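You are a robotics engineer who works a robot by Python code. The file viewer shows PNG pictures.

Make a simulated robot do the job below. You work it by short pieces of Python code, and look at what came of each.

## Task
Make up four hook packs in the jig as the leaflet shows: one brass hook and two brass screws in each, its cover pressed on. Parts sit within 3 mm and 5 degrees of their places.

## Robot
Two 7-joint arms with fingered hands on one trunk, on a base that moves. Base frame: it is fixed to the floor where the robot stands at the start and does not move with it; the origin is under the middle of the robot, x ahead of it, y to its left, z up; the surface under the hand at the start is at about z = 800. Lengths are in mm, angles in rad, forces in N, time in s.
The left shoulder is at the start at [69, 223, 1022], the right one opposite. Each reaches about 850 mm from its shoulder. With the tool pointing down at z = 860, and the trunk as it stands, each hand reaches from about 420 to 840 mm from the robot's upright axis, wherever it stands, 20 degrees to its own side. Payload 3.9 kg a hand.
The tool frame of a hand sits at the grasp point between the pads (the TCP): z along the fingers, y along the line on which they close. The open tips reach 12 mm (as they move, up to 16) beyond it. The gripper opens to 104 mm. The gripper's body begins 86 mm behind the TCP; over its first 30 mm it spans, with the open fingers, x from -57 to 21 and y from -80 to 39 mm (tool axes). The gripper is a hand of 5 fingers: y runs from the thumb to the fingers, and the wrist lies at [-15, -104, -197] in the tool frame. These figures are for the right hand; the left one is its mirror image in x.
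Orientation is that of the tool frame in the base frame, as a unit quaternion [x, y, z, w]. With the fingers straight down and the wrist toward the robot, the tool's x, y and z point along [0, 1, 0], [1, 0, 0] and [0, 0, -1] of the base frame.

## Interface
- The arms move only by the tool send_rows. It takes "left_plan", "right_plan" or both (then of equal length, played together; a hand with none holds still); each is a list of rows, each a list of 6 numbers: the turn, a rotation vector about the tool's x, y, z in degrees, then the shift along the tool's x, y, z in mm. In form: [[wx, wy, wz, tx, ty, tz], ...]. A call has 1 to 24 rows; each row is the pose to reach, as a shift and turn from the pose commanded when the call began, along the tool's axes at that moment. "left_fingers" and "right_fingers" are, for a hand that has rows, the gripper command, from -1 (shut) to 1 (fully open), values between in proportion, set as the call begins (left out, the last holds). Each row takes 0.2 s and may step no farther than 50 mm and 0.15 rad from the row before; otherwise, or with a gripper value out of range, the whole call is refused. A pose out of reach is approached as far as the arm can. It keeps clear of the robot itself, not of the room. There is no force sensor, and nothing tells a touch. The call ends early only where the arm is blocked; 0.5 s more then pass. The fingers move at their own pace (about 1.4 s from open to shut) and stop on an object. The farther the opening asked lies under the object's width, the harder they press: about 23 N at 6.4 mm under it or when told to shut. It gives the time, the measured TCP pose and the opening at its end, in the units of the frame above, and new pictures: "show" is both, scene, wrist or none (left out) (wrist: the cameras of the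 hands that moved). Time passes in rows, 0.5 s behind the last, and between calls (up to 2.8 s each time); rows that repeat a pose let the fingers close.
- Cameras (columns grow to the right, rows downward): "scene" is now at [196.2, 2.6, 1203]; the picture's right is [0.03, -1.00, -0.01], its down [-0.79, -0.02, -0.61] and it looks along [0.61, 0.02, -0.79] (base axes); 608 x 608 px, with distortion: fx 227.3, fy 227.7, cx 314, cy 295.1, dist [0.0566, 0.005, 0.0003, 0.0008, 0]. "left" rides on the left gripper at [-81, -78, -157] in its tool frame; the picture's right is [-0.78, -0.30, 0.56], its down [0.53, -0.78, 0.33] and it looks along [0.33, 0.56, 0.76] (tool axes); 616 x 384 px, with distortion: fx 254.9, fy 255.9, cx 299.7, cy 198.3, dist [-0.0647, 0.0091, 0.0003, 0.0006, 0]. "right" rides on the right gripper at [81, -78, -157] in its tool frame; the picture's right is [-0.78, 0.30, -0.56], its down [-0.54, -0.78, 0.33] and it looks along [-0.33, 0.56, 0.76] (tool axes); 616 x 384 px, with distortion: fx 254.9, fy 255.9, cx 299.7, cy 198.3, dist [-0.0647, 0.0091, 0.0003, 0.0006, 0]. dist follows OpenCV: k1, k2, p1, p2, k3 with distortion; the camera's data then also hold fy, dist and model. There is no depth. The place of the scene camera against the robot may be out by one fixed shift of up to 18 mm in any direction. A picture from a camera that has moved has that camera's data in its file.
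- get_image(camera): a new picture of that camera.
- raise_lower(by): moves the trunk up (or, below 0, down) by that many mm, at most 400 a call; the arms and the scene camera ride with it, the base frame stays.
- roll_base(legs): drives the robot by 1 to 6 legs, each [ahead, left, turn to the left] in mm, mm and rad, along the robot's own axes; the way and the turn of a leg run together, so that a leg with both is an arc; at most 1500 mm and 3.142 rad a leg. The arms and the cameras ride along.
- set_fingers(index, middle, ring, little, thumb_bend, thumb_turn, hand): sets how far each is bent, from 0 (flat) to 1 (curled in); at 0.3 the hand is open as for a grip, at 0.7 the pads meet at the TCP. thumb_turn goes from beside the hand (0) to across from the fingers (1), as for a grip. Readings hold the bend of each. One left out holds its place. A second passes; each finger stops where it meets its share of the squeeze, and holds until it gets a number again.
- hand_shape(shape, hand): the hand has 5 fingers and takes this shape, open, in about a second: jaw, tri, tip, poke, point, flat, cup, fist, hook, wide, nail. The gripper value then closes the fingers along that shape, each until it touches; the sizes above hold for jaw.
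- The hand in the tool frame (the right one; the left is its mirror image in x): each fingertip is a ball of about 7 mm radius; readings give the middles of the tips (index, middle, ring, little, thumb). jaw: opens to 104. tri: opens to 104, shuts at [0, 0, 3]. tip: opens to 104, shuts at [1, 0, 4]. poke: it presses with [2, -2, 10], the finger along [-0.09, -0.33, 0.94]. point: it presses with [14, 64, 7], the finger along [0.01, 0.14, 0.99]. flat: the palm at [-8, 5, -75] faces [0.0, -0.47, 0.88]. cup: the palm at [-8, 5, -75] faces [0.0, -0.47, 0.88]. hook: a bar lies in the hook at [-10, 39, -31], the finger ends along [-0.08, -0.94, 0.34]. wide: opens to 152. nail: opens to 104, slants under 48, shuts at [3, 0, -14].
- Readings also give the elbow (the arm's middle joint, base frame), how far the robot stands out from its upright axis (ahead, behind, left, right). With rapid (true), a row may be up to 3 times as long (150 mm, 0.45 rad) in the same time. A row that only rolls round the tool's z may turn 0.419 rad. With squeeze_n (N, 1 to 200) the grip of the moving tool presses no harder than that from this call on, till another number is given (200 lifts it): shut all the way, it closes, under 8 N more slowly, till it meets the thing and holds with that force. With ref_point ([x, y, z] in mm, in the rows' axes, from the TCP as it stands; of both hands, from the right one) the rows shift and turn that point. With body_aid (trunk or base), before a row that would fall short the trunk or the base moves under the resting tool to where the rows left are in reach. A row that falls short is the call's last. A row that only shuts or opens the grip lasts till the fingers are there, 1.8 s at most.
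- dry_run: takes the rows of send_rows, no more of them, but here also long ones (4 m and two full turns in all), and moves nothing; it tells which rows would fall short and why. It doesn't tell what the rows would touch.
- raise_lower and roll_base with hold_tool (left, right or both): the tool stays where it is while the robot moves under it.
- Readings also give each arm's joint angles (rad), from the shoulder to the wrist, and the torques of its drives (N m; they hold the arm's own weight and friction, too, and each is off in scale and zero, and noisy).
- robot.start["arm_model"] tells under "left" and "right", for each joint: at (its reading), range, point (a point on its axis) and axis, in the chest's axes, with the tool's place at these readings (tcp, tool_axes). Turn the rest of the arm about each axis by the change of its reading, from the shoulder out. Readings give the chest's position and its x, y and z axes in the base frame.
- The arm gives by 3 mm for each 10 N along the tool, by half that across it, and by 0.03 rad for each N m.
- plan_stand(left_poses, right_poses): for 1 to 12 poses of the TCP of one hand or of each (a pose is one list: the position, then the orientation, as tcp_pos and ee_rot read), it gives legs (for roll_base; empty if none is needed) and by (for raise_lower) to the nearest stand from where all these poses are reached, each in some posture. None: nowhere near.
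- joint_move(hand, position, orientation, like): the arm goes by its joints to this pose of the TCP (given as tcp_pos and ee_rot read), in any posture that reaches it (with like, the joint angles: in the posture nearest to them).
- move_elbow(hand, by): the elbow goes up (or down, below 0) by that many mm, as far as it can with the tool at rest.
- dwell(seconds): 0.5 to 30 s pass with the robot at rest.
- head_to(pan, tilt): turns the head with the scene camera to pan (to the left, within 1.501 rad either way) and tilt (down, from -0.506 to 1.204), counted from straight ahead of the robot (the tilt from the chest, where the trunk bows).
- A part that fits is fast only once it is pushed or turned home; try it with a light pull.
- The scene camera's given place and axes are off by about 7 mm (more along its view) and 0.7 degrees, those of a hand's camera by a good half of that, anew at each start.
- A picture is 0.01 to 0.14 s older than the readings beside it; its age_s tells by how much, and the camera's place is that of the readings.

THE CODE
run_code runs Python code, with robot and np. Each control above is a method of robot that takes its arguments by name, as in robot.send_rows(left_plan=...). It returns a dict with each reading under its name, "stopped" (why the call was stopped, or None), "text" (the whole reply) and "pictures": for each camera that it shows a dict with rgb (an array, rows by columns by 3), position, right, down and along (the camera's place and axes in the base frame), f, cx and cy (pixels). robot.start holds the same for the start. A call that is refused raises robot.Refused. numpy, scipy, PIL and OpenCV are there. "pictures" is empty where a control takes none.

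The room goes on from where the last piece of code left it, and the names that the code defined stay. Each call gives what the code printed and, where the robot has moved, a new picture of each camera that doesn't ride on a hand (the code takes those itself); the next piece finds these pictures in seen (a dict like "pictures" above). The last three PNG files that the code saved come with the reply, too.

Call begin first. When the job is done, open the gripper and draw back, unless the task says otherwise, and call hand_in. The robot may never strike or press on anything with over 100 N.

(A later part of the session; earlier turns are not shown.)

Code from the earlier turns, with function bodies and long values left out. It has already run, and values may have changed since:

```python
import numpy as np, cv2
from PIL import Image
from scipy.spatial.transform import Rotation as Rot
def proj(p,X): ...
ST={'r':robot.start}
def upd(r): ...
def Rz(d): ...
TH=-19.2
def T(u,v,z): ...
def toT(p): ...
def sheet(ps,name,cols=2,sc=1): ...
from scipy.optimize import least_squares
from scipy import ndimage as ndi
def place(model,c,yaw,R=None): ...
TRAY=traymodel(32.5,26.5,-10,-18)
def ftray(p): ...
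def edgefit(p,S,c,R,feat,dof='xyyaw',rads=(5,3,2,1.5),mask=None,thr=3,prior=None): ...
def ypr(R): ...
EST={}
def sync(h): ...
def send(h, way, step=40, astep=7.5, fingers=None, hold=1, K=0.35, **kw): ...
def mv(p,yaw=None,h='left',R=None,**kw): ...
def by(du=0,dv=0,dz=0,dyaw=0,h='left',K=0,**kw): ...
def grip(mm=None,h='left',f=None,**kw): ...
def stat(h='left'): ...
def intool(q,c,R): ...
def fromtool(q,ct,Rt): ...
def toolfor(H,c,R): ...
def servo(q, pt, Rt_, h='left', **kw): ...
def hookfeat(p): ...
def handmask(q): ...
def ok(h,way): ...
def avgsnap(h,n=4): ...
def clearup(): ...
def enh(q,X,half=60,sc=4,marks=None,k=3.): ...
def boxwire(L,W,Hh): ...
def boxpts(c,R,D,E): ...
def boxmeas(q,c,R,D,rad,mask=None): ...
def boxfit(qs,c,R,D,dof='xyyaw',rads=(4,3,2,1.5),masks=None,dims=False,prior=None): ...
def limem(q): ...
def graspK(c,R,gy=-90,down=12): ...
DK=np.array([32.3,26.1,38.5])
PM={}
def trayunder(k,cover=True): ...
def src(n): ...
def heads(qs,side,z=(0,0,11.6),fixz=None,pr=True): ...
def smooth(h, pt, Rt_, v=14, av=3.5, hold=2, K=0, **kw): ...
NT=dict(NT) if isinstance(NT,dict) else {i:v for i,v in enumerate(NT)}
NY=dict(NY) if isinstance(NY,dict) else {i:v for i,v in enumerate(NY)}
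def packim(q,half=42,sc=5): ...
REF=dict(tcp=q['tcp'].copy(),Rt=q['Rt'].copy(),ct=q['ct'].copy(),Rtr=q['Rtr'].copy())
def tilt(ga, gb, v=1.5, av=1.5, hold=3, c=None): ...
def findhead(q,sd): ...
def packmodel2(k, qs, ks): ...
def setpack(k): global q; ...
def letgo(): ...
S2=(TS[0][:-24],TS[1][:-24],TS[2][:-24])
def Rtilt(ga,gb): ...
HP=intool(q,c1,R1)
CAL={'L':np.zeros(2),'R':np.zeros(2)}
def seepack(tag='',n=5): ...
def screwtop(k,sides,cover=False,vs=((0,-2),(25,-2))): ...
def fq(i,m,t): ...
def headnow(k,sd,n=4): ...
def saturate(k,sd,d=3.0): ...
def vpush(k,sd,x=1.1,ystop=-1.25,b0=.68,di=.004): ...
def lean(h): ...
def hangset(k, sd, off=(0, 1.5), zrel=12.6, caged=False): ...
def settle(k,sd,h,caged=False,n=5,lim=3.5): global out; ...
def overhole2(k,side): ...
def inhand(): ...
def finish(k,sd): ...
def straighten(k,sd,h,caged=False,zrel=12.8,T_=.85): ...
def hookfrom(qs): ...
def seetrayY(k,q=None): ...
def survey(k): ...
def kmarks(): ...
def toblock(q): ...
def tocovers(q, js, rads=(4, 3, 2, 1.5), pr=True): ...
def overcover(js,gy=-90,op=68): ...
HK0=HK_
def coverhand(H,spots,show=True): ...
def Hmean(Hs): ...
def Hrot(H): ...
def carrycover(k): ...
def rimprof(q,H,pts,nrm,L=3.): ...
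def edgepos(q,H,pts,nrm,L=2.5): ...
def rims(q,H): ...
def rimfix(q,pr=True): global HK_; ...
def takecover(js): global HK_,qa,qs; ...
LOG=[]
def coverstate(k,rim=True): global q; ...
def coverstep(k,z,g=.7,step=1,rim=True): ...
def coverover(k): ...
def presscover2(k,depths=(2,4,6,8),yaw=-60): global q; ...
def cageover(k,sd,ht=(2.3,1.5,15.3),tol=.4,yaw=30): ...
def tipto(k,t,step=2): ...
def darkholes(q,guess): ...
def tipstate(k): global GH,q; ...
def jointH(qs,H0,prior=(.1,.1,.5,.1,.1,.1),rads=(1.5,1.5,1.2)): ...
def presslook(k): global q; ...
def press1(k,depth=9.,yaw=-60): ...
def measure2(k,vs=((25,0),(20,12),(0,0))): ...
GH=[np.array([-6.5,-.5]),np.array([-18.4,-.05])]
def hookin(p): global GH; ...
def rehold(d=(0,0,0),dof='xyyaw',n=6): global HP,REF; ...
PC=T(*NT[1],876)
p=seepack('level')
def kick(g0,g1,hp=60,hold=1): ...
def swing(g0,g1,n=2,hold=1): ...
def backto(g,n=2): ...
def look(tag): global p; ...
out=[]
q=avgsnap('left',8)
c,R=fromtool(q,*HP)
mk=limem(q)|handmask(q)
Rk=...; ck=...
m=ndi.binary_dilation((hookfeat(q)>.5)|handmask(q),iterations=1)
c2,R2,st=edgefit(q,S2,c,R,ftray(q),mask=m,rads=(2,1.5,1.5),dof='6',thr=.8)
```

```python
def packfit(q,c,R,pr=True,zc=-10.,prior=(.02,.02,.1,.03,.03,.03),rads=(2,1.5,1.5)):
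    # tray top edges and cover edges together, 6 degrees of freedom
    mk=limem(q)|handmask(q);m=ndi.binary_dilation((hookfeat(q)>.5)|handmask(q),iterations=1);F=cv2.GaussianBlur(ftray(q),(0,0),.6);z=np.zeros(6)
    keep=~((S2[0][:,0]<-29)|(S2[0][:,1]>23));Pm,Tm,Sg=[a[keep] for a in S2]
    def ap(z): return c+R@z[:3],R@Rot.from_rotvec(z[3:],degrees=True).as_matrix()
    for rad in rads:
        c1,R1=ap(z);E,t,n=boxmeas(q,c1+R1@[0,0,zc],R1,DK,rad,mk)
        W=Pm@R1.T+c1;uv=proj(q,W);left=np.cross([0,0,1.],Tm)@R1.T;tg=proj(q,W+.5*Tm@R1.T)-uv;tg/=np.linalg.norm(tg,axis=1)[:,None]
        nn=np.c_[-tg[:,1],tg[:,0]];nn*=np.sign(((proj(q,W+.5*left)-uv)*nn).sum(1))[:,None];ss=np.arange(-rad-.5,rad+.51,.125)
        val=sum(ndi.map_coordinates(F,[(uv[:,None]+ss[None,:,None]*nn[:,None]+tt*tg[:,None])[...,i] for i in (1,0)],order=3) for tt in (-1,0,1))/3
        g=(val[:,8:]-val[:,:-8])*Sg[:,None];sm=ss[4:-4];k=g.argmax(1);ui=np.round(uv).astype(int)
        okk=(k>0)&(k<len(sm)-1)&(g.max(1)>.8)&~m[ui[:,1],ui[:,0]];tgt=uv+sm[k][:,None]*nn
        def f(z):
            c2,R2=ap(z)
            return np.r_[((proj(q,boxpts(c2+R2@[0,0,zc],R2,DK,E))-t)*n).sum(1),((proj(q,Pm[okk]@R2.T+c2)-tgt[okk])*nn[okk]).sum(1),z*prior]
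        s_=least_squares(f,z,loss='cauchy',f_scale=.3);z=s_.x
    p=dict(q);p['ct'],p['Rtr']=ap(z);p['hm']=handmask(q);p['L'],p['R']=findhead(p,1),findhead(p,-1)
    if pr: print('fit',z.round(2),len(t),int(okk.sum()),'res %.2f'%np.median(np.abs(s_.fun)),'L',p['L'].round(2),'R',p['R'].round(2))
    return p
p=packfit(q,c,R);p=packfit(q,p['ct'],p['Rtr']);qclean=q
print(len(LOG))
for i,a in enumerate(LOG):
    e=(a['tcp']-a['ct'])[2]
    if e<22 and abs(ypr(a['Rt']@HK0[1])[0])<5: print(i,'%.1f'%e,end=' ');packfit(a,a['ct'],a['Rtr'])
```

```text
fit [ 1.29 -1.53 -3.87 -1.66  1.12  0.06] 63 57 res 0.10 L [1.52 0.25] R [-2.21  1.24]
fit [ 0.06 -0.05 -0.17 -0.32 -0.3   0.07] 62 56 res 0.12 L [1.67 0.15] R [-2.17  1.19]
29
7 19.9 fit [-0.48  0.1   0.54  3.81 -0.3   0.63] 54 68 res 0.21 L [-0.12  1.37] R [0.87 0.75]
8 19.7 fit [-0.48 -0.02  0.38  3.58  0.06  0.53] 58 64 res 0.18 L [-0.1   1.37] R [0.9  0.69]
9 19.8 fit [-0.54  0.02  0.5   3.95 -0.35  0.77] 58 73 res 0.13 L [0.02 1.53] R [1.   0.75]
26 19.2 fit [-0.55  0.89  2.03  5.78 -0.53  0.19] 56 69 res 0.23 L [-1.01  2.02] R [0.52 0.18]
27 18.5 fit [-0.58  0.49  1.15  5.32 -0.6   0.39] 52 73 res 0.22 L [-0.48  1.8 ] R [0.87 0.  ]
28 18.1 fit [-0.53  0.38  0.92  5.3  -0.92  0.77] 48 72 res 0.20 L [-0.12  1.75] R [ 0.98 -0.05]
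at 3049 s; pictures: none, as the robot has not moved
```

```python
for zc in (-10.5,-11,-11.5):
    print('zc',zc)
    for i in (8,9,27,28):
        a=LOG[i];packfit(a,a['ct'],a['Rtr'],zc=zc,rads=(1.2,1.2),prior=(.1,.1,.3,.2,.2,.1))
    p=packfit(qclean,c+R@[1,-1.2,-3],R@Rot.from_rotvec([-1.5,1.2,0],degrees=True).as_matrix(),zc=zc,rads=(1.5,1.2))
a=LOG[28];sheet([enh(a,a['ct'],70,5,place([TRAY[0],TRAY[1]],a['ct'],0,a['Rtr'])+place(boxwire(*DK),a['ct']+[0,0,-11],0,a['Rtr']),2),enh(a,a['ct'],70,5,None,2)],'a.png',2)
```

```text
zc -10.5
fit [ 0.31 -0.92 -2.03  1.35  0.48  0.07] 58 62 res 0.12 L [0.52 0.64] R [1.1  0.17]
fit [ 0.29 -0.9  -2.01  1.43  0.34  0.12] 57 69 res 0.13 L [0.63 0.64] R [1.16 0.15]
fit [ 0.01 -0.16 -0.5   2.74  0.61 -0.3 ] 44 62 res 0.19 L [-0.22  0.9 ] R [ 0.71 -0.29]
fit [ 0.32 -0.43 -1.29  1.76  0.36  0.06] 41 62 res 0.16 L [0.35 0.5 ] R [ 0.67 -0.52]
fit [ 0.49 -0.43 -1.08  0.33 -0.14  0.18] 61 58 res 0.09 L [1.43 0.44] R [-2.26  1.31]
zc -11
fit [ 0.35 -0.97 -1.81  2.21  0.34  0.28] 57 63 res 0.12 L [0.31 1.05] R [1.02 0.36]
fit [ 0.4  -1.02 -1.96  2.11  0.05  0.42] 56 67 res 0.15 L [0.52 1.  ] R [1.1  0.32]
fit [ 0.34 -0.52 -1.18  3.09  0.27 -0.12] 46 66 res 0.18 L [-0.11  1.11] R [ 0.8  -0.35]
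fit [ 0.68 -0.84 -2.04  2.42  0.45  0.11] 45 66 res 0.16 L [0.27 0.83] R [ 0.77 -0.55]
fit [ 0.66 -0.58 -1.28  0.49 -0.53  0.17] 58 58 res 0.14 L [1.41 0.58] R [-2.21  1.35]
zc -11.5
fit [ 0.47 -1.12 -1.81  3.2  -0.34  0.7 ] 53 59 res 0.14 L [0.28 1.54] R [1.09 0.51]
fit [ 0.39 -1.   -1.59  3.15 -0.72  0.88] 53 66 res 0.13 L [0.46 1.47] R [1.09 0.54]
fit [ 0.65 -0.81 -1.6   3.59 -0.28 -0.04] 44 64 res 0.16 L [-0.18  1.44] R [ 0.87 -0.29]
fit [ 1.13 -1.38 -3.14  2.62  0.02  0.2 ] 46 68 res 0.18 L [0.49 1.  ] R [ 1.   -0.67]
fit [ 0.99 -0.9  -1.96  0.15 -1.3   0.32] 57 58 res 0.17 L [1.67 0.59] R [-2.1   1.29]
at 3049 s; pictures: a.png
```

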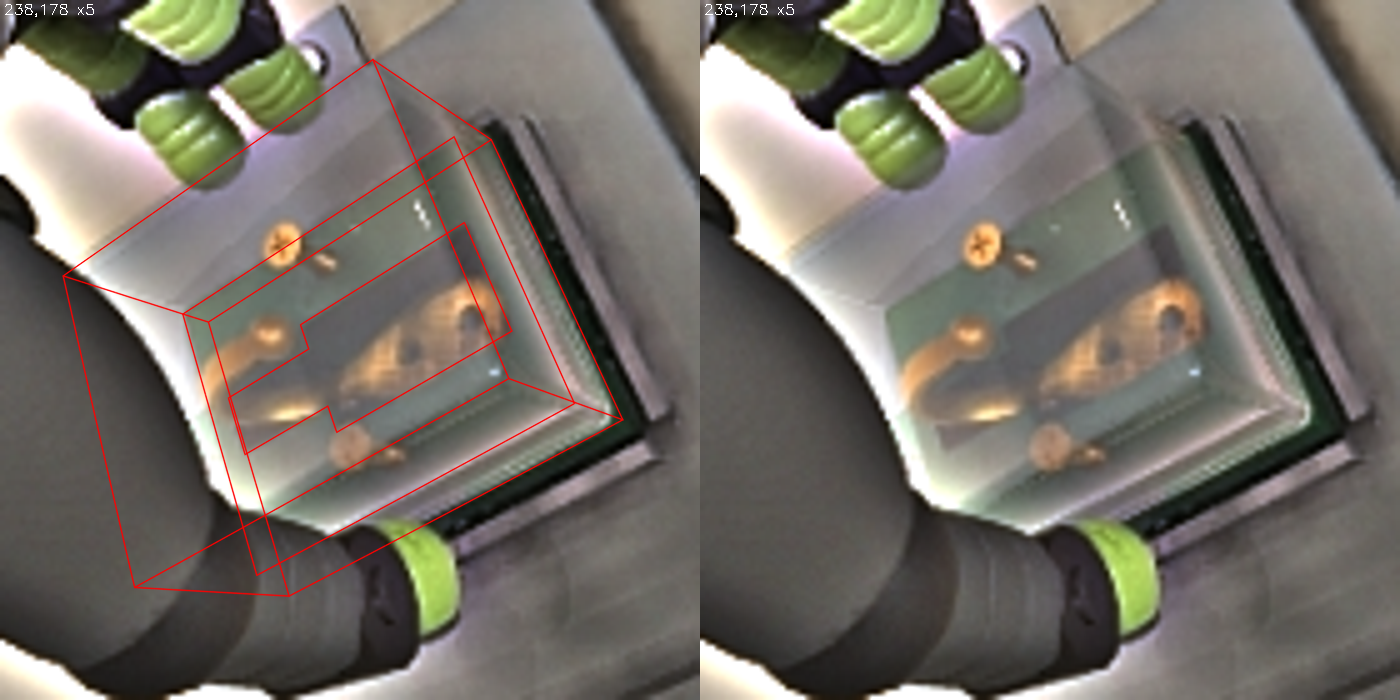

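```python
c1=c+R@[1.05,-1.05,-2.65];R1=R@Rot.from_rotvec([-2.6,.85,.1],degrees=True).as_matrix()
HP=intool(qclean,c1,R1);REF['ct'],REF['Rtr']=REF['tcp']+REF['Rt']@HP[0],REF['Rt']@HP[1];CAL['L']=np.zeros(2);CAL['R']=np.zeros(2)
GH=[np.array([-6.7,-1.]),np.array([-18.5,-.8])]
look('now')
PC=T(560,605,876);smooth('left',*toolfor(HP,PC,Rtilt(0,2)),v=8,av=2,hold=2);look('level')
print(ok('left',[toolfor(HP,PC,Rtilt(20,3))]))
tilt(6,3,av=.7,hold=1);look(6);out=[packim(p,45,5)];a0=None
for g in (10,13,15,17,19):
    tilt(g,3,av=.8,hold=3);look(g);out.append(packim(p,45,5))
    if p['R'][0]>0: break
sheet(out,'a.png',3)
```

```text
t 3049 now g [0.  3.3] shift [-0.25  0.03] 95 | L [ 1.57 -0.1 ] R [-2.39  1.33]
       L-R [ 3.96 -1.43] hook [-7.07 -0.77] [-19.3   -0.73] yaw -0.2
t 3056 level g [-0.   1.7] shift [-0.5   0.07] 101 | L [ 1.76 -0.25] R [-2.02  1.23]
       L-R [ 3.79 -1.48] hook [-6.8  -1.17] [-19.15  -0.46] yaw -3.3
True
t 3059 6 g [6.1 3.2] shift [-0.35  0.1 ] 100 | L [ 1.68 -0.2 ] R [-2.11  1.24]
       L-R [ 3.79 -1.44] hook [-7.12 -1.29] [-21.86  -2.94] yaw 6.4
t 3062 10 g [9.9 3.1] shift [-0.29  0.09] 100 | L [ 1.63 -0.22] R [-2.19  1.39]
       L-R [ 3.82 -1.61] hook [-7.38 -0.67] [-19.35  -0.76] yaw 0.4
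t 3063 13 g [12.9  2.7] shift [-0.22  0.07] 96 | L [ 1.62 -0.2 ] R [-2.09  1.29]
       L-R [ 3.71 -1.49] hook [-7.34 -0.66] [-19.33  -0.74] yaw 0.3
t 3065 15 g [15.1  2.8] shift [-0.19  0.06] 95 | L [ 1.59 -0.15] R [-1.89  1.31]
       L-R [ 3.48 -1.47] hook [-7.07 -0.72] [-19.38  -0.67] yaw -0.2
t 3067 17 g [17.   2.8] shift [0. 0.] 0 | L [-1.5  3.5] R [-0.5 -3. ]
       L-R [-1.   6.5] hook [-5.94  3.49] [-21.59   0.13] yaw 12.1
t 3068 19 g [18.5  2.8] shift [-225.15    1.26] 0 | L [-3.5 -3.5] R [-1.5  0.5]
code263:8: RuntimeWarning: invalid value encountered in divide
  w=np.clip(.5*(v.min()+np.percentile(v,70))-v,0,None);g=(P[:,:2]*w[:,None]).sum(0)/w.sum()
       L-R [-2. -4.] hook [nan nan] [nan nan] yaw nan
at 3068 s; pictures: scene, a.png
```

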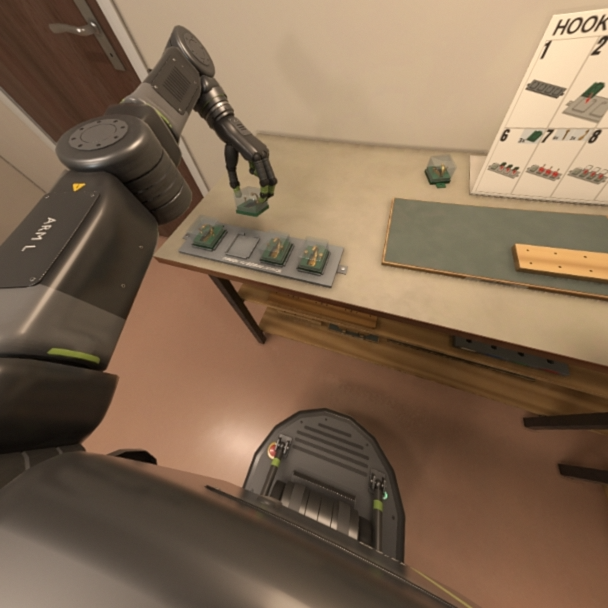

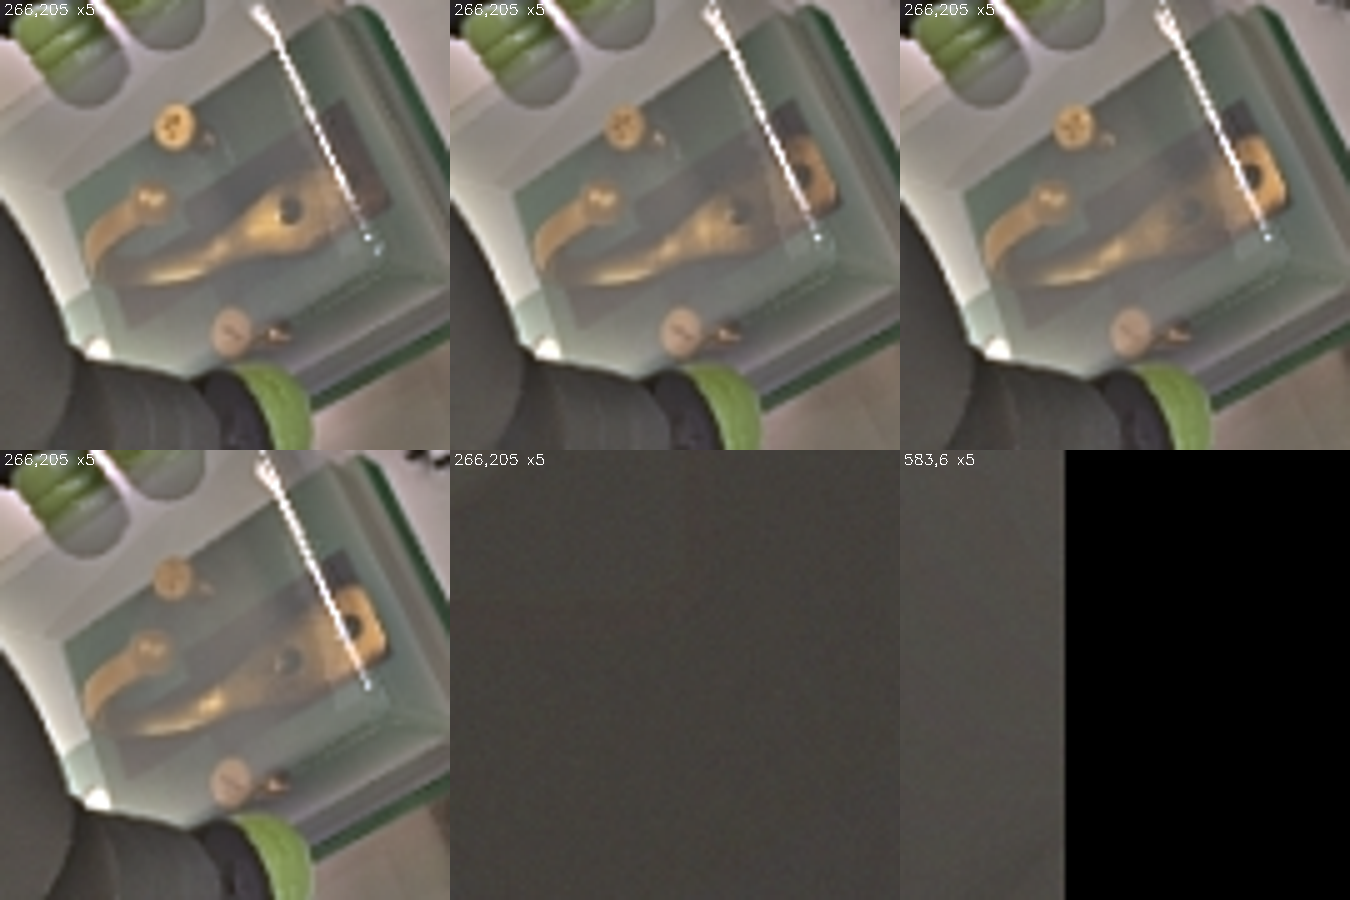

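```python
stat();print(ST['r']['left_joint angles'],ST['r']['left_joint torques'])
tilt(12,3,av=1,hold=1);look(12);out=[packim(p,45,5)];tilt(0,1,av=1.2);look('level');out.append(packim(p,45,5));sheet(out,'a.png',2);stat()
```

```text
cmd [566.24 601.03 895.79] err [-1.62 -2.98  0.91] [ 0.08 -0.51 -0.22] w 49.2 tips [[-8.3, 27.1, 4.2], [8.1, 27.8, 4.5], [-1.1, -37.7, 2.7]]
[1.801, 0.377, -1.539, 0.138, 2.147, -2.026, -1.578] [13.65, 0.27, 1.45, -0.06, 0.9, -0.36, -0.09]
t 3071 12 g [12.  3.] shift [-0.15  0.15] 103 | L [ 1.67 -0.17] R [0.65 1.2 ]
       L-R [ 1.02 -1.36] hook [-6.35  1.01] [-12.45   1.54] yaw -4.9
t 3075 level g [0.1 0.8] shift [-0.4   0.19] 101 | L [ 1.69 -2.1 ] R [0.91 1.17]
       L-R [ 0.78 -3.28] hook [-4.58 -0.74] [-17.03   0.07] yaw -3.7
cmd [559.49 600.4  896.61] err [-1.4  -0.92 -0.51] [ 0.24  0.07 -0.15] w 49.2 tips [[-8.3, 27.1, 4.2], [8.1, 27.8, 4.5], [-1.1, -37.7, 2.7]]
at 3075 s; pictures: scene, a.png
```

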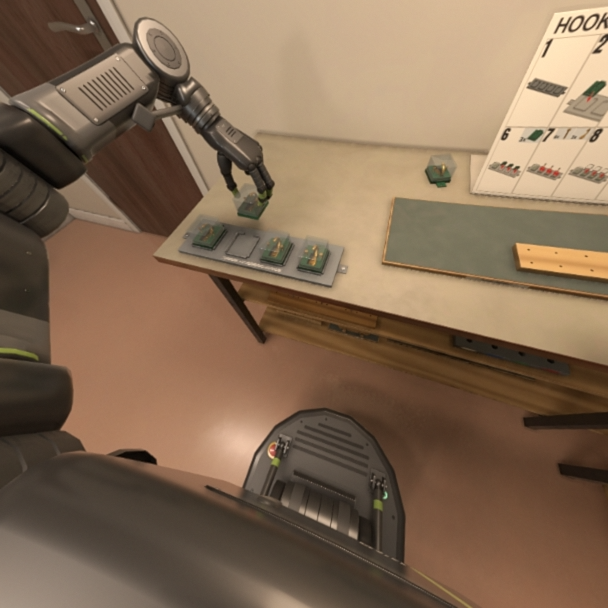

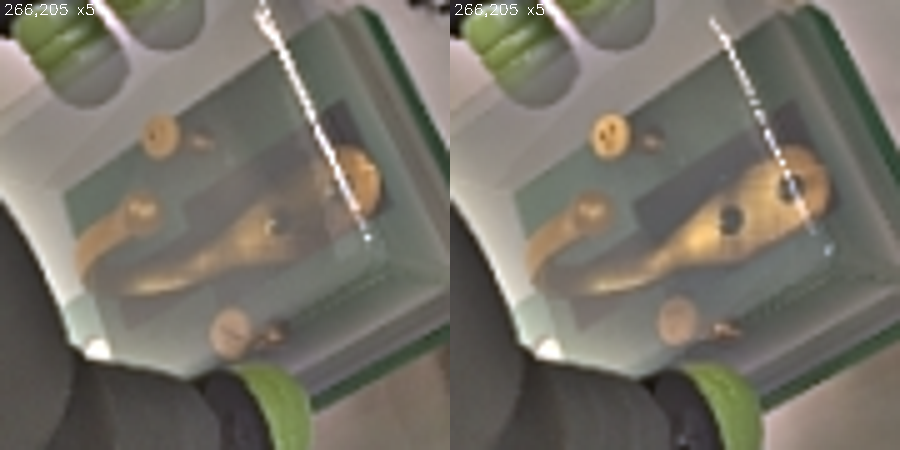

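```python
GH=[np.array([-4.6,-.7]),np.array([-16.7,0.])]
PC=T(520,608,876);tilt(1,1,av=1);look('level')
tilt(2,9,av=1.2,hold=0);out=[]
for g in (11.5,13,14.5,15.5):
    tilt(2,g,av=.6,hold=1)
    for j in range(2): upd(robot.dwell(seconds=1.2));look(g)
    out.append(packim(p,45,5))
    if p['L'][1]>.45: break
tilt(1,2,av=1);look('near level');tilt(0,0,av=.4);look('level');out.append(packim(p,45,5));sheet(out,'a.png',3)
```

```text
t 3077 level g [0.6 0.9] shift [-0.49  0.16] 105 | L [ 1.76 -2.04] R [1.04 1.15]
       L-R [ 0.72 -3.19] hook [-4.61 -0.81] [-16.58   0.  ] yaw -3.9
t 3082 11.5 g [ 2.  11.6] shift [-0.44  0.12] 104 | L [ 1.92 -0.11] R [0.94 1.26]
       L-R [ 0.99 -1.37] hook [-4.8 -1.1] [-16.51   0.01] yaw -5.4
t 3084 11.5 g [ 2.  11.6] shift [-0.45  0.12] 105 | L [ 1.94 -0.06] R [0.94 1.27]
       L-R [ 1.   -1.33] hook [-4.88 -1.11] [-16.52   0.02] yaw -5.5
t 3086 13 g [ 1.6 13. ] shift [-0.47  0.14] 107 | L [ 1.96 -0.11] R [0.98 1.27]
       L-R [ 0.98 -1.38] hook [-4.83 -0.99] [-16.46   0.04] yaw -5.1
t 3087 13 g [ 1.6 13. ] shift [-0.42  0.13] 105 | L [ 1.9 -0.1] R [0.92 1.26]
       L-R [ 0.98 -1.36] hook [-4.89 -0.97] [-16.53   0.03] yaw -4.9
t 3090 14.5 g [ 1.8 14.1] shift [-0.47  0.14] 105 | L [ 1.96 -0.09] R [0.95 1.27]
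       L-R [ 1.   -1.36] hook [-4.76 -0.78] [-16.52   0.13] yaw -4.4
t 3091 14.5 g [ 1.8 14.1] shift [-0.44  0.14] 104 | L [ 1.91 -0.08] R [0.95 1.24]
       L-R [ 0.97 -1.32] hook [-4.76 -0.78] [-16.55   0.12] yaw -4.4
t 3093 15.5 g [ 1.5 15.3] shift [-0.41  0.14] 103 | L [ 1.91 -0.11] R [0.91 1.29]
       L-R [ 1.  -1.4] hook [-4.82 -0.73] [-16.63   0.16] yaw -4.3
t 3094 15.5 g [ 1.5 15.3] shift [-0.43  0.15] 104 | L [ 1.93 -0.1 ] R [0.95 1.29]
       L-R [ 0.98 -1.39] hook [-4.79 -0.74] [-16.6    0.13] yaw -4.2
t 3099 near level g [1.  2.2] shift [-0.51  0.19] 105 | L [ 1.92 -0.16] R [1.05 1.18]
       L-R [ 0.87 -1.34] hook [-4.55 -0.56] [-16.54   0.16] yaw -3.4
t 3101 level g [-0.2  0.2] shift [-0.46  0.22] 104 | L [ 1.71 -2.1 ] R [1.01 1.08]
       L-R [ 0.7  -3.18] hook [-4.55 -0.48] [-16.53   0.17] yaw -3.1
at 3101 s; pictures: scene, a.png
```

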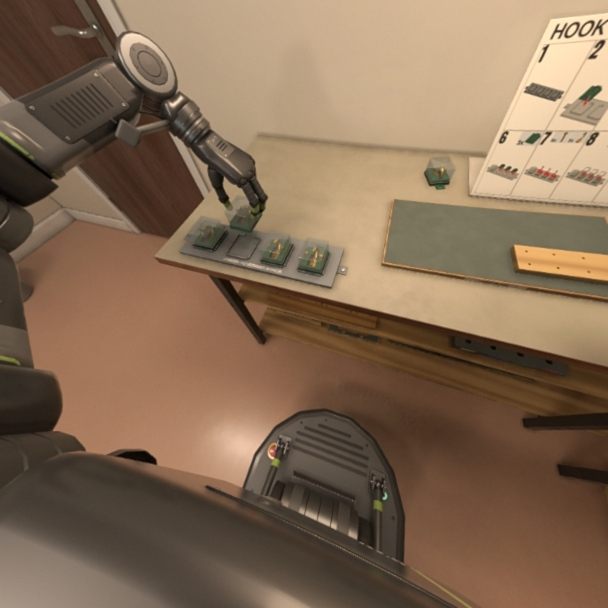

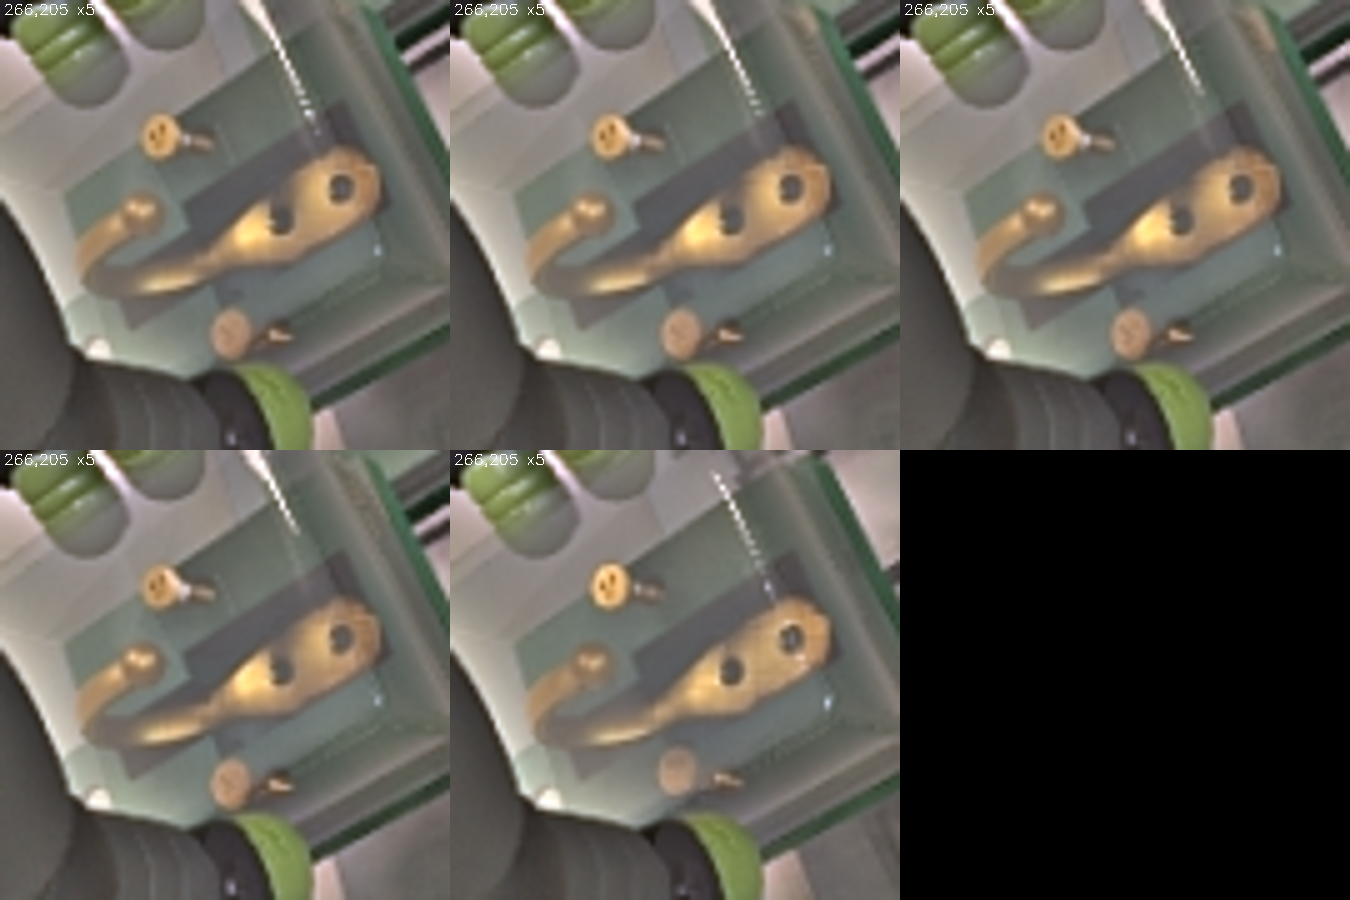

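```python
PC=T(*NT[1],876);tilt(0,0,av=1);by(hold=1,K=.6);rehold();look('over nest')
p=setpack(1);e=toT(q['c']-q['cn']);Image.fromarray(enh(q,q['c'],90,4,None,1.3)).save('b.png');stat();print(e)
```

```text
in-hand [-0.59  0.21  0.  ] [-0.02  0.    0.  ] (109, 109, 0.06)
t 3104 over nest g [-0.2  0.1] shift [-0.01  0.  ] 107 | L [ 1.84 -2.06] R [0.4  1.16]
       L-R [ 1.44 -3.22] hook [-4.45 -0.41] [-16.37   0.24] yaw -3.1
nest [479.03 615.46 815.76] -0.62 (218, 217, 0.07) | tray-nest [-1.83 -1.4  59.29] [-0.05 -0.16 -0.13]
nest [480.11 616.32 815.97] -0.63 (142, 135, 0.06) | tray-nest [-0.02 -0.54 21.08] [-0.02 -0.06 -0.08]
nest [479.52 614.67 814.82] -0.71 (108, 106, 0.05) | tray-nest [-0.46 -0.02 17.63] [-0.05  0.09  0.26]
nest [481.01 615.99 815.18] -0.72 (121, 115, 0.05) | tray-nest [ 0.11  0.05 15.17] [ 0.01  0.02 -0.08]
t 3112 low g [0.  0.1] shift [-0.04  0.03] 105 | L [ 1.82 -2.06] R [1.22 1.06]
nest [478.26 615.41 814.31] -0.56 (106, 98, 0.05) | tray-nest [-0.03 -0.41 10.12] [-0.04  0.02 -0.23]
t 3117 down g [0.  0.2] shift [ 0.45 -0.09] 116 | L [ 1.72 -1.86] R [1.23 0.96]
cmd [480.41 610.92 845.71] err [-0.29 -1.31  0.69] [ 0.03 -0.15 -0.09] w 49.4 tips [[-8.3, 27.1, 4.2], [8.8, 26.7, 3.5], [-1.5, -37.5, 3.1]]
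[-0.03 -0.41 10.12]
at 3117 s; pictures: scene, b.png
```

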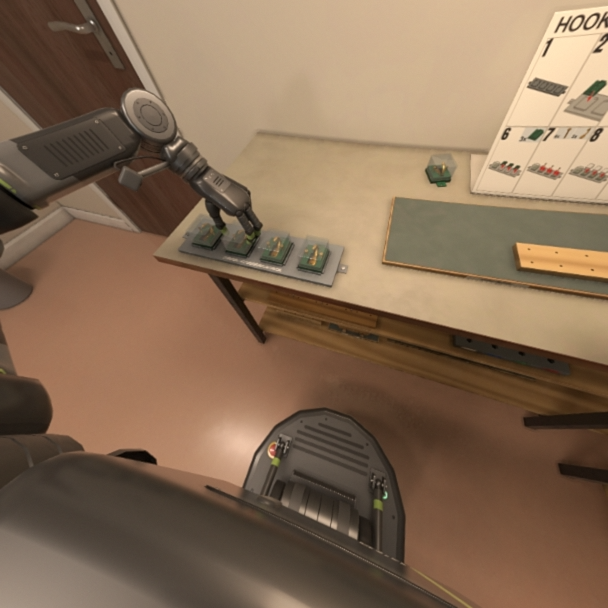

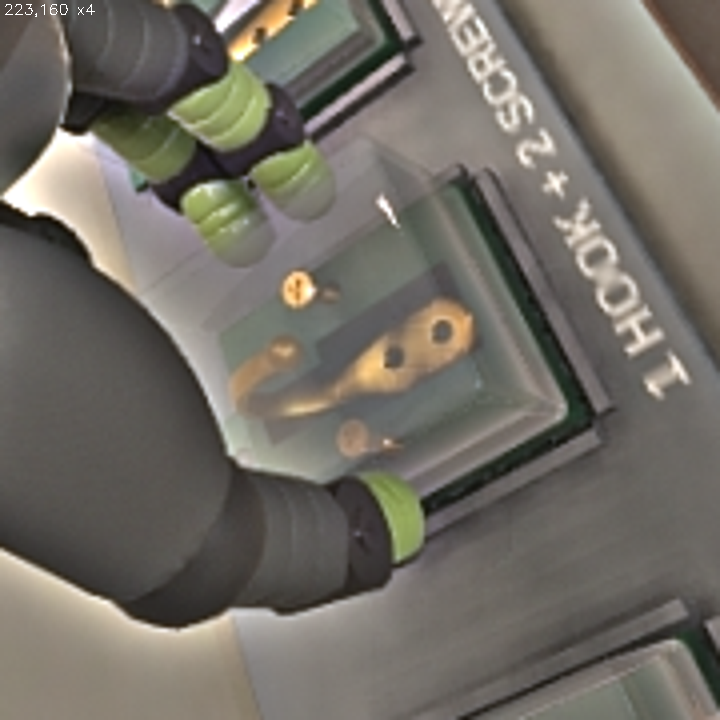

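```python
letgo();stat();by(dz=15);mv((560,580,905),-45);QM1=measure2(1)
for sd in (1,-1): heads(QM1,sd)
```

```text
t 3120 open g [0.  0.1] shift [ 0.04 -0.17] 124 | L [ 1.82 -1.68] R [1.64 0.79]
cmd [480.41 610.92 895.71] err [-1.26 -1.54 -1.41] [-0.1  -0.05 -0.2 ] w 64.8 tips [[-8.6, 39.2, 3.9], [7.7, 39.2, 3.7], [-0.6, -40.6, 2.7]]
tray [478.94 613.15 826.68] -0.73 (296, 283, 0.12)
tray [480.51 613.83 826.3 ] -0.89 (249, 234, 0.16)
tray [480.97 614.36 826.55] -0.8 (420, 406, 0.1)
screw 1 [[0.98, -1.48], [0.85, -1.49], [0.88, -1.46]] lean 4.0
screw -1 [[0.88, 1.62], [0.71, 1.5], [0.78, 1.61]] lean 4.6
hook holes [-4.89 -0.78] [-15.74  -0.17] yaw -3.2 off a 1.36
hook holes [-4.17 -0.78] [-15.94  -0.1 ] yaw -3.3 off a 1.16
hook holes [-4.23 -0.76] [-16.08  -0.1 ] yaw -3.2 off a 1.02
side 1 head [ 0.95 -1.5  11.52] r 3.45 off 1.78 n 72 med 0.06
side -1 head [ 0.8   1.56 11.38] r 3.46 off 1.75 n 72 med 0.14
at 3129 s; pictures: scene, a.png
```

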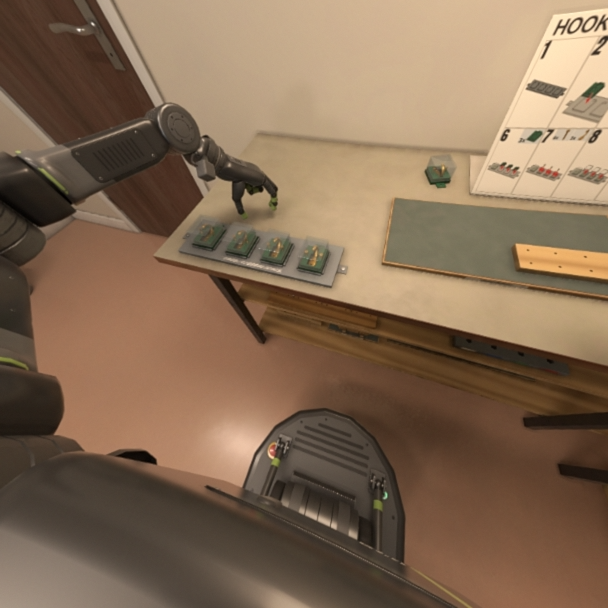

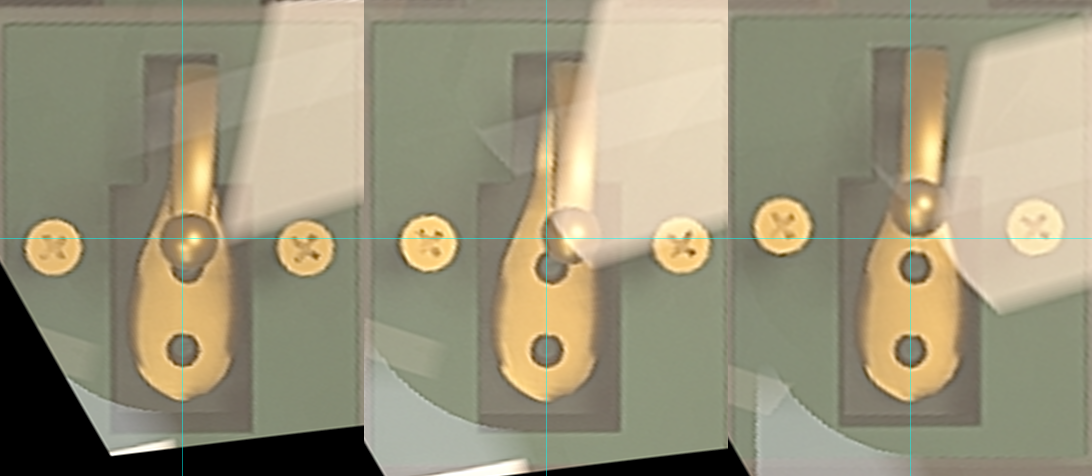

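```python
def lean2(h,c=.53): return np.degrees(np.hypot(*np.clip(np.abs(h)-c,0,None))/11.7)
def fit6(q,c,R):
    m=ndi.binary_dilation((hookfeat(q)>.5)|handmask(q),iterations=1)
    c2,R2,st=edgefit(q,S2,c,R,ftray(q),mask=m,rads=(2,1.5,1.5),dof='6',thr=.8);d=np.r_[(c2-c)@R,Rot.from_matrix(R.T@R2).as_rotvec(degrees=True)];print('6dof',d.round(2),st);return d
def grab2(k,sq=8,y=-1.8):
    global q,REF,HP,D6,qb
    grip(66,squeeze_n=3);pt,Rt_=graspK(T(*NT[k],816),Rz(TH+NY[k]),-90,14)
    send('left',[(pt+[0,0,50],Rt_)],hold=2);q=trayunder(k)
    for dz in (30,10,0,0,0):
        if np.abs(toT(q['ct'])[:2]-NT[k]).max()>2.6: q['ct']=T(*NT[k],826);print('  (fit not trusted)')
        pt,Rt_=graspK(q['ct']+[0,0,-10],q['Rtr'],-90,14.5);pt=pt+Rt_@[0,-y-.8,0]
        servo(q,pt+[0,0,dz],Rt_,step=8,hold=2);q=trayunder(k);h=intool(q,q['ct'],q['Rtr'])[0]
        if dz==0 and abs(h[1]-y)<.5 and abs(h[0])<.8: break
    print('tray in tool',h);qb=avgsnap('left',6)
    REF=dict(tcp=q['tcp'].copy(),Rt=q['Rt'].copy(),ct=q['ct'].copy(),Rtr=q['Rtr'].copy());HP=intool(q,q['ct'],q['Rtr'])
    D6=fit6(qb,*fromtool(qb,*HP));seepack('before');grip(f=-1,squeeze_n=3);by(hold=2);seepack('gripped');stat()
    p0,R0_=EST['left'];smooth('left',p0+[0,0,4],R0_,v=1,hold=0);grip(f=-1,squeeze_n=sq);smooth('left',p0+[0,0,20],R0_,v=4,hold=2);stat()
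clearup();by(dz=25);mv((NT[1][0]+10,NT[1][1],905),-90)
PM[1],r_=packmodel2(1,QM1,[1,2]);print(r_);NT[1]=(479.8,614.3)
CAL['true']=(np.array([.9,-1.48]),np.array([.8,1.58]))
grab2(1)
q=avgsnap('left',4);c,R=fromtool(q,*HP)
Image.fromarray(enh(q,c,75,5,place([TRAY[0],TRAY[1]],c,0,R),1.3)).save('a.png')
```

```text
[ -0.25   0.08 -11.     0.09] (156, 146, 0.1) (127, 127, 0.12)
    [ -0.25   0.09 -11.    -0.08] (158, 154, 0.12) (118, 117, 0.14)
    [ -0.41   0.13 -11.    -0.01] (272, 245, 0.1) (160, 158, 0.14)
[ -0.25   0.09 -11.    -0.01]
tray [479.83 615.12 826.39] -0.8 (375, 373, 0.08) | cover-tray [-0.24 -1.43 38.2 ] [ 0.05  0.08 -0.15]
tray [479.74 614.44 826.44] -0.64 (345, 340, 0.07) | cover-tray [ 0.2  -0.04 20.11] [ 0.03 -0.01 -0.17]
tray [479.55 614.67 826.16] -0.67 (295, 294, 0.05) | cover-tray [-0.37 -1.74 -0.42] [-0.01 -0.12 -0.12]
tray [480.2  614.89 826.6 ] -0.63 (273, 271, 0.06) | cover-tray [ -0.22  -0.84 -10.94] [ 0.03 -0.12 -0.21]
tray in tool [ 0.13 -1.54 17.31]
6dof [ 0.21 -0.13 -0.67 -1.45 -2.06  0.44] (111, 111, 0.05)
cal [-0.45  0.22] [-0.31  0.4 ]
t 3138 before g [-0.  0.] shift [-0.25  0.23] 116 | L [ 0.9  -1.48] R [0.8  1.58]
t 3140 gripped g [0. 0.] shift [0.09 0.72] 109 | L [ 0.99 -1.65] R [0.5  1.55]
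cmd [479.7 613.1 844.2] err [0.34 0.4  0.1 ] [0.12 0.15 0.17] w 49.8 tips [[-8.9, 31.2, 4.4], [8.1, 31.5, 4.5], [0.8, -34.7, 2.7]]
cmd [479.7 613.1 864.2] err [0.75 0.43 0.5 ] [0.12 0.15 0.17] w 47.6 tips [[-8.9, 30.4, 4.1], [8.9, 30.1, 4.5], [-0.4, -33.7, 2.8]]
at 3144 s; pictures: scene, a.png
```

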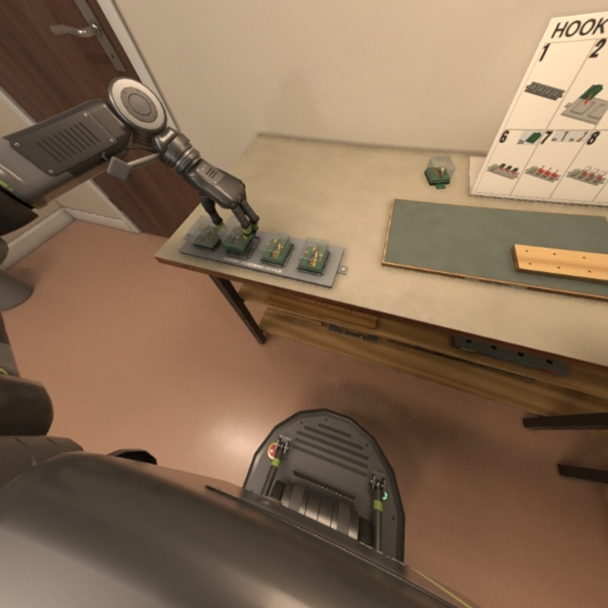

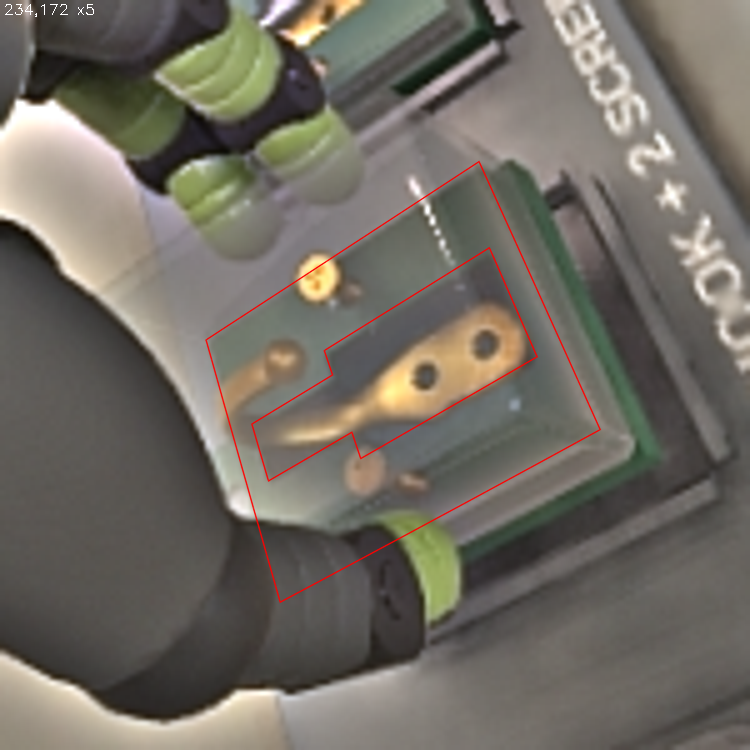

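```python
GH=[np.array([-4.2,-.8]),np.array([-16.,-.1])]
PC=T(*NT[1],876);rehold();tilt(0,0);q,c,R=rehold();fit6(q,c,R);look('level')
MP=(1.2,0)
tilt(*MP,av=.5);look('ref');CAL['L']=CAL['L']+CAL['true'][0]-p['L'];CAL['R']=CAL['R']+CAL['true'][1]-p['R'];print(CAL)
def swing(g0,g1,n=2,hold=1,av=1):
    tilt(*g0,av=av,hold=0);p0,R0_=EST['left'];off=p0-toolfor(HP,PC,Rtilt(*g0))[0];rows=[]
    for i in range(1,n+1):
        g=np.array(g0)+(np.array(g1)-g0)*i/n;pt,Rt_=toolfor(HP,PC,Rtilt(*g));pt=pt+off
        rows.append([float(a) for a in np.r_[Rot.from_matrix(R0_.T@Rt_).as_rotvec(degrees=True),R0_.T@(pt-p0)]])
    r=upd(robot.send_rows(left_plan=rows+[rows[-1]]*hold,rapid=True));EST['left']=(pt,Rt_)
    if r['stopped']: print(r['stopped']);sync('left');raise RuntimeError
out=[packim(p,45,5)]
for i in range(2):
    swing((1.2,-3),(1.2,16),n=1);look('kick');tilt(1.2,2,av=3,hold=0);tilt(*MP,av=.5,hold=1);look('level')
    tilt(1.2,-3.2,av=.5,hold=2);tilt(*MP,av=.7,hold=1);look('after -b');out.append(packim(p,45,5))
sheet(out,'a.png',3)
```

```text
in-hand [-0.15  0.78 -0.  ] [-0.67 -0.    0.  ] (91, 91, 0.06)
in-hand [-0.04 -0.09 -0.  ] [ 0.94 -0.    0.  ] (106, 106, 0.09)
6dof [ 0.52 -0.55 -1.24 -3.33 -1.4   0.51] (95, 95, 0.04)
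t 3146 level g [0.1 0. ] shift [-0.02  0.  ] 103 | L [ 0.69 -1.26] R [-1.5   1.74]
       L-R [ 2.18 -3.  ] hook [-4.44 -0.6 ] [-16.23  -0.03] yaw -2.8
t 3148 ref g [ 0.9 -0.2] shift [0.36 0.03] 101 | L [ 1.22 -1.37] R [-1.54  1.57]
       L-R [ 2.76 -2.94] hook [-4.3  -0.63] [-16.29   0.13] yaw -3.7
{'L': array([-0.77,  0.12]), 'R': array([2.03, 0.41]), 'true': (array([ 0.9 , -1.48]), array([0.8 , 1.58]))}
t 3151 kick g [ 1.4 16. ] shift [ 0.33 -0.1 ] 94 | L [0.47 0.68] R [1.14 2.47]
       L-R [-0.67 -1.79] hook [-4.74 -0.61] [-16.68   0.35] yaw -4.6
t 3154 level g [ 1.1 -0.1] shift [ 0.1  -0.03] 106 | L [0.89 0.61] R [1.39 2.08]
       L-R [-0.5  -1.47] hook [-4.31 -0.36] [-16.18   0.31] yaw -3.3
t 3159 after -b g [1.3 0. ] shift [ 0.06 -0.03] 110 | L [ 0.82 -1.29] R [1.41 2.1 ]
       L-R [-0.59 -3.39] hook [-4.26 -0.38] [-16.16   0.15] yaw -2.6
t 3161 kick g [ 1. 16.] shift [ 0.25 -0.13] 99 | L [0.89 0.89] R [0.99 2.33]
       L-R [-0.1  -1.44] hook [-4.69 -0.42] [-16.87   0.65] yaw -5.0
t 3164 level g [1.4 0.1] shift [-0.2  -0.09] 93 | L [0.59 1.01] R [1.25 2.15]
       L-R [-0.66 -1.14] hook [-4.48 -0.18] [-16.47   0.46] yaw -3.1
t 3169 after -b g [ 1.  -0.4] shift [-0.28 -0.06] 103 | L [ 0.79 -1.01] R [1.36 2.15]
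       L-R [-0.58 -3.16] hook [-4.27 -0.24] [-16.21   0.24] yaw -2.3
at 3169 s; pictures: scene, a.png
```

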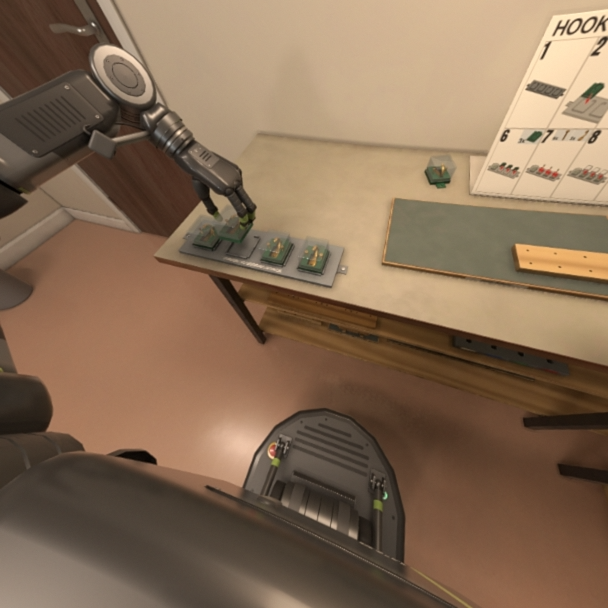

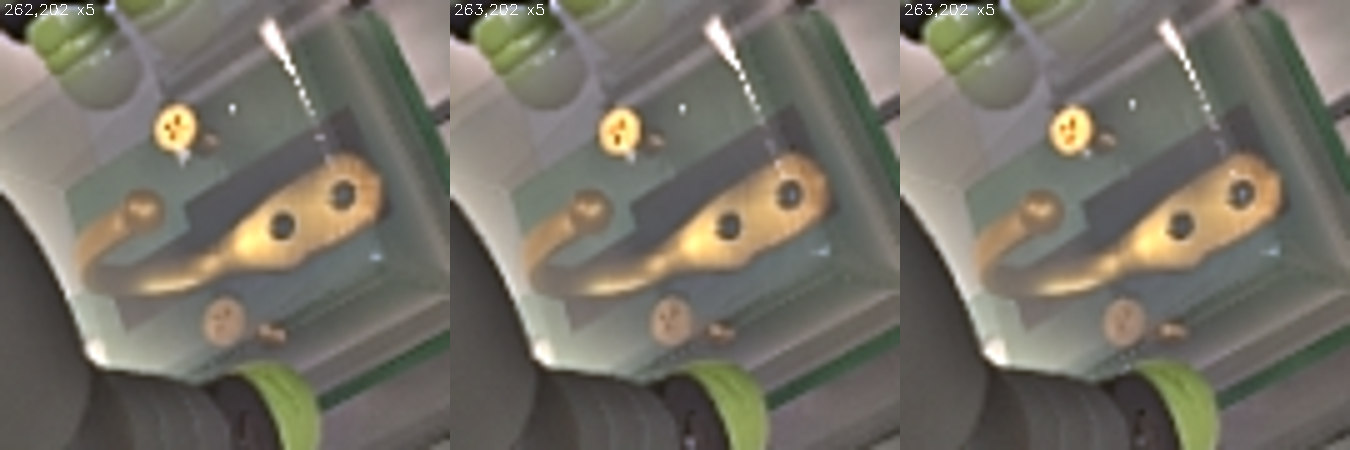

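```python
CAL['R']=CAL['R']-[2.3,0];out=[]
for i in range(3):
    swing((1.2,-3),(1.2,-19),n=1,hold=3);look('kick');tilt(1.2,-4,av=3,hold=0);tilt(*MP,av=.5,hold=2);look('level');out.append(packim(p,45,5))
    if p['R'][1]<0: break
sheet(out,'a.png',3)
```

```text
t 3171 kick g [  1.2 -19.1] shift [-0.69 -0.14] 92 | L [ 0.66 -0.95] R [-1.27 -0.41]
       L-R [ 1.93 -0.54] hook [-4.43  0.21] [-21.47  -2.54] yaw 9.2
t 3176 level g [ 1.3 -0.3] shift [-0.38 -0.08] 104 | L [ 0.85 -1.02] R [-1.42 -0.54]
       L-R [ 2.27 -0.49] hook [-4.29 -0.56] [-16.25  -0.06] yaw -2.4
at 3176 s; pictures: scene, a.png
```

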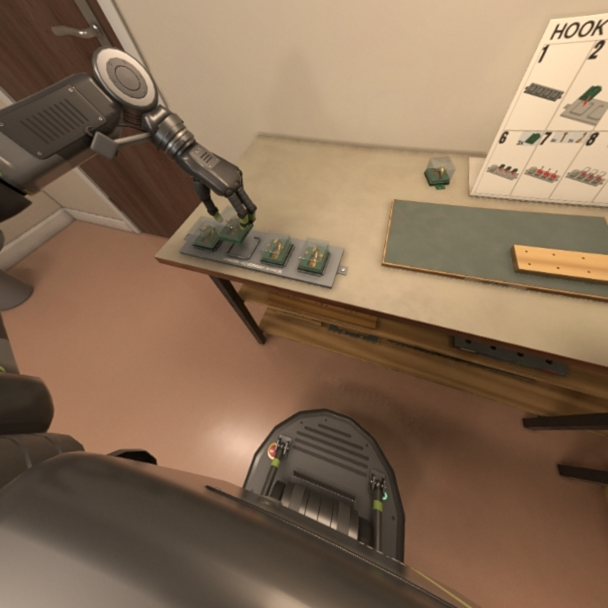

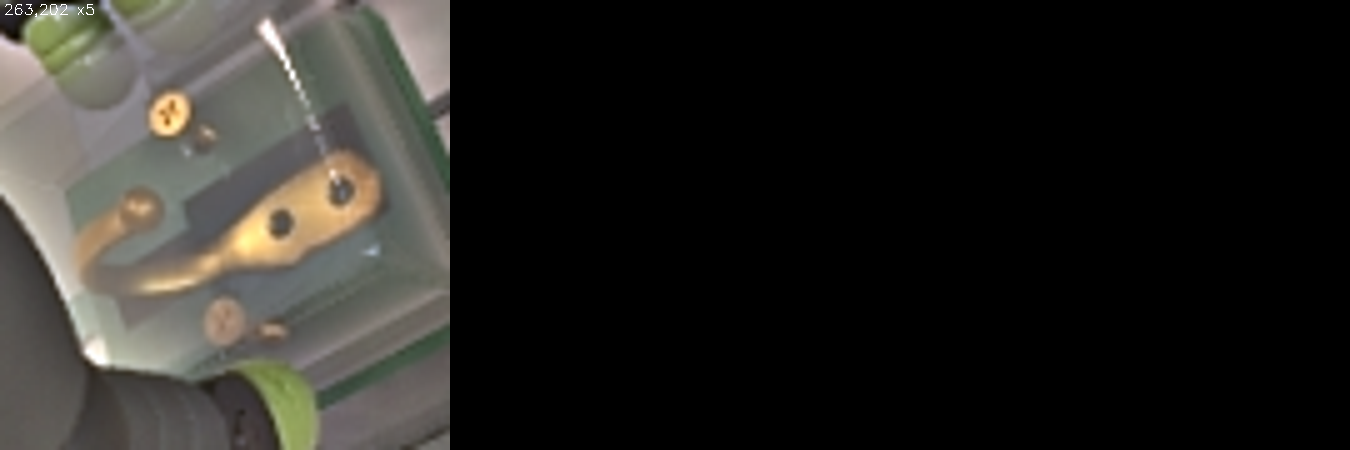

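```python
swing((-1,-3),(14,-3),n=1,hold=2);look('kick');tilt(3,-2,av=3,hold=0);tilt(*MP,av=.4,hold=2);look('level');out=[packim(p,45,5)]
tilt(0,-1.5,av=.4,hold=2);look('true level');out.append(packim(p,45,5));q=avgsnap('left',6);fit6(q,*fromtool(q,*HP))
sheet(out,'a.png',2)
```

```text
t 3179 kick g [13.7 -3.1] shift [0.3  0.04] 96 | L [ 0.6  -0.19] R [ 0.32 -0.59]
       L-R [0.28 0.4 ] hook [-7.52  1.34] [-16.38   1.1 ] yaw 1.6
t 3183 level g [ 1.3 -0. ] shift [0.13 0.04] 101 | L [ 0.84 -0.99] R [ 0.82 -0.01]
       L-R [ 0.02 -0.98] hook [-4.3  -0.61] [-16.18  -0.08] yaw -2.5
t 3185 true level g [ 0.  -1.5] shift [-0.1   0.04] 103 | L [ 0.57 -1.  ] R [ 0.9 -0.5]
       L-R [-0.34 -0.49] hook [-4.31 -0.55] [-16.11  -0.11] yaw -2.2
6dof [ 0.3  -0.44 -1.1  -3.1  -1.03  0.33] (103, 102, 0.05)
at 3185 s; pictures: scene, a.png
```

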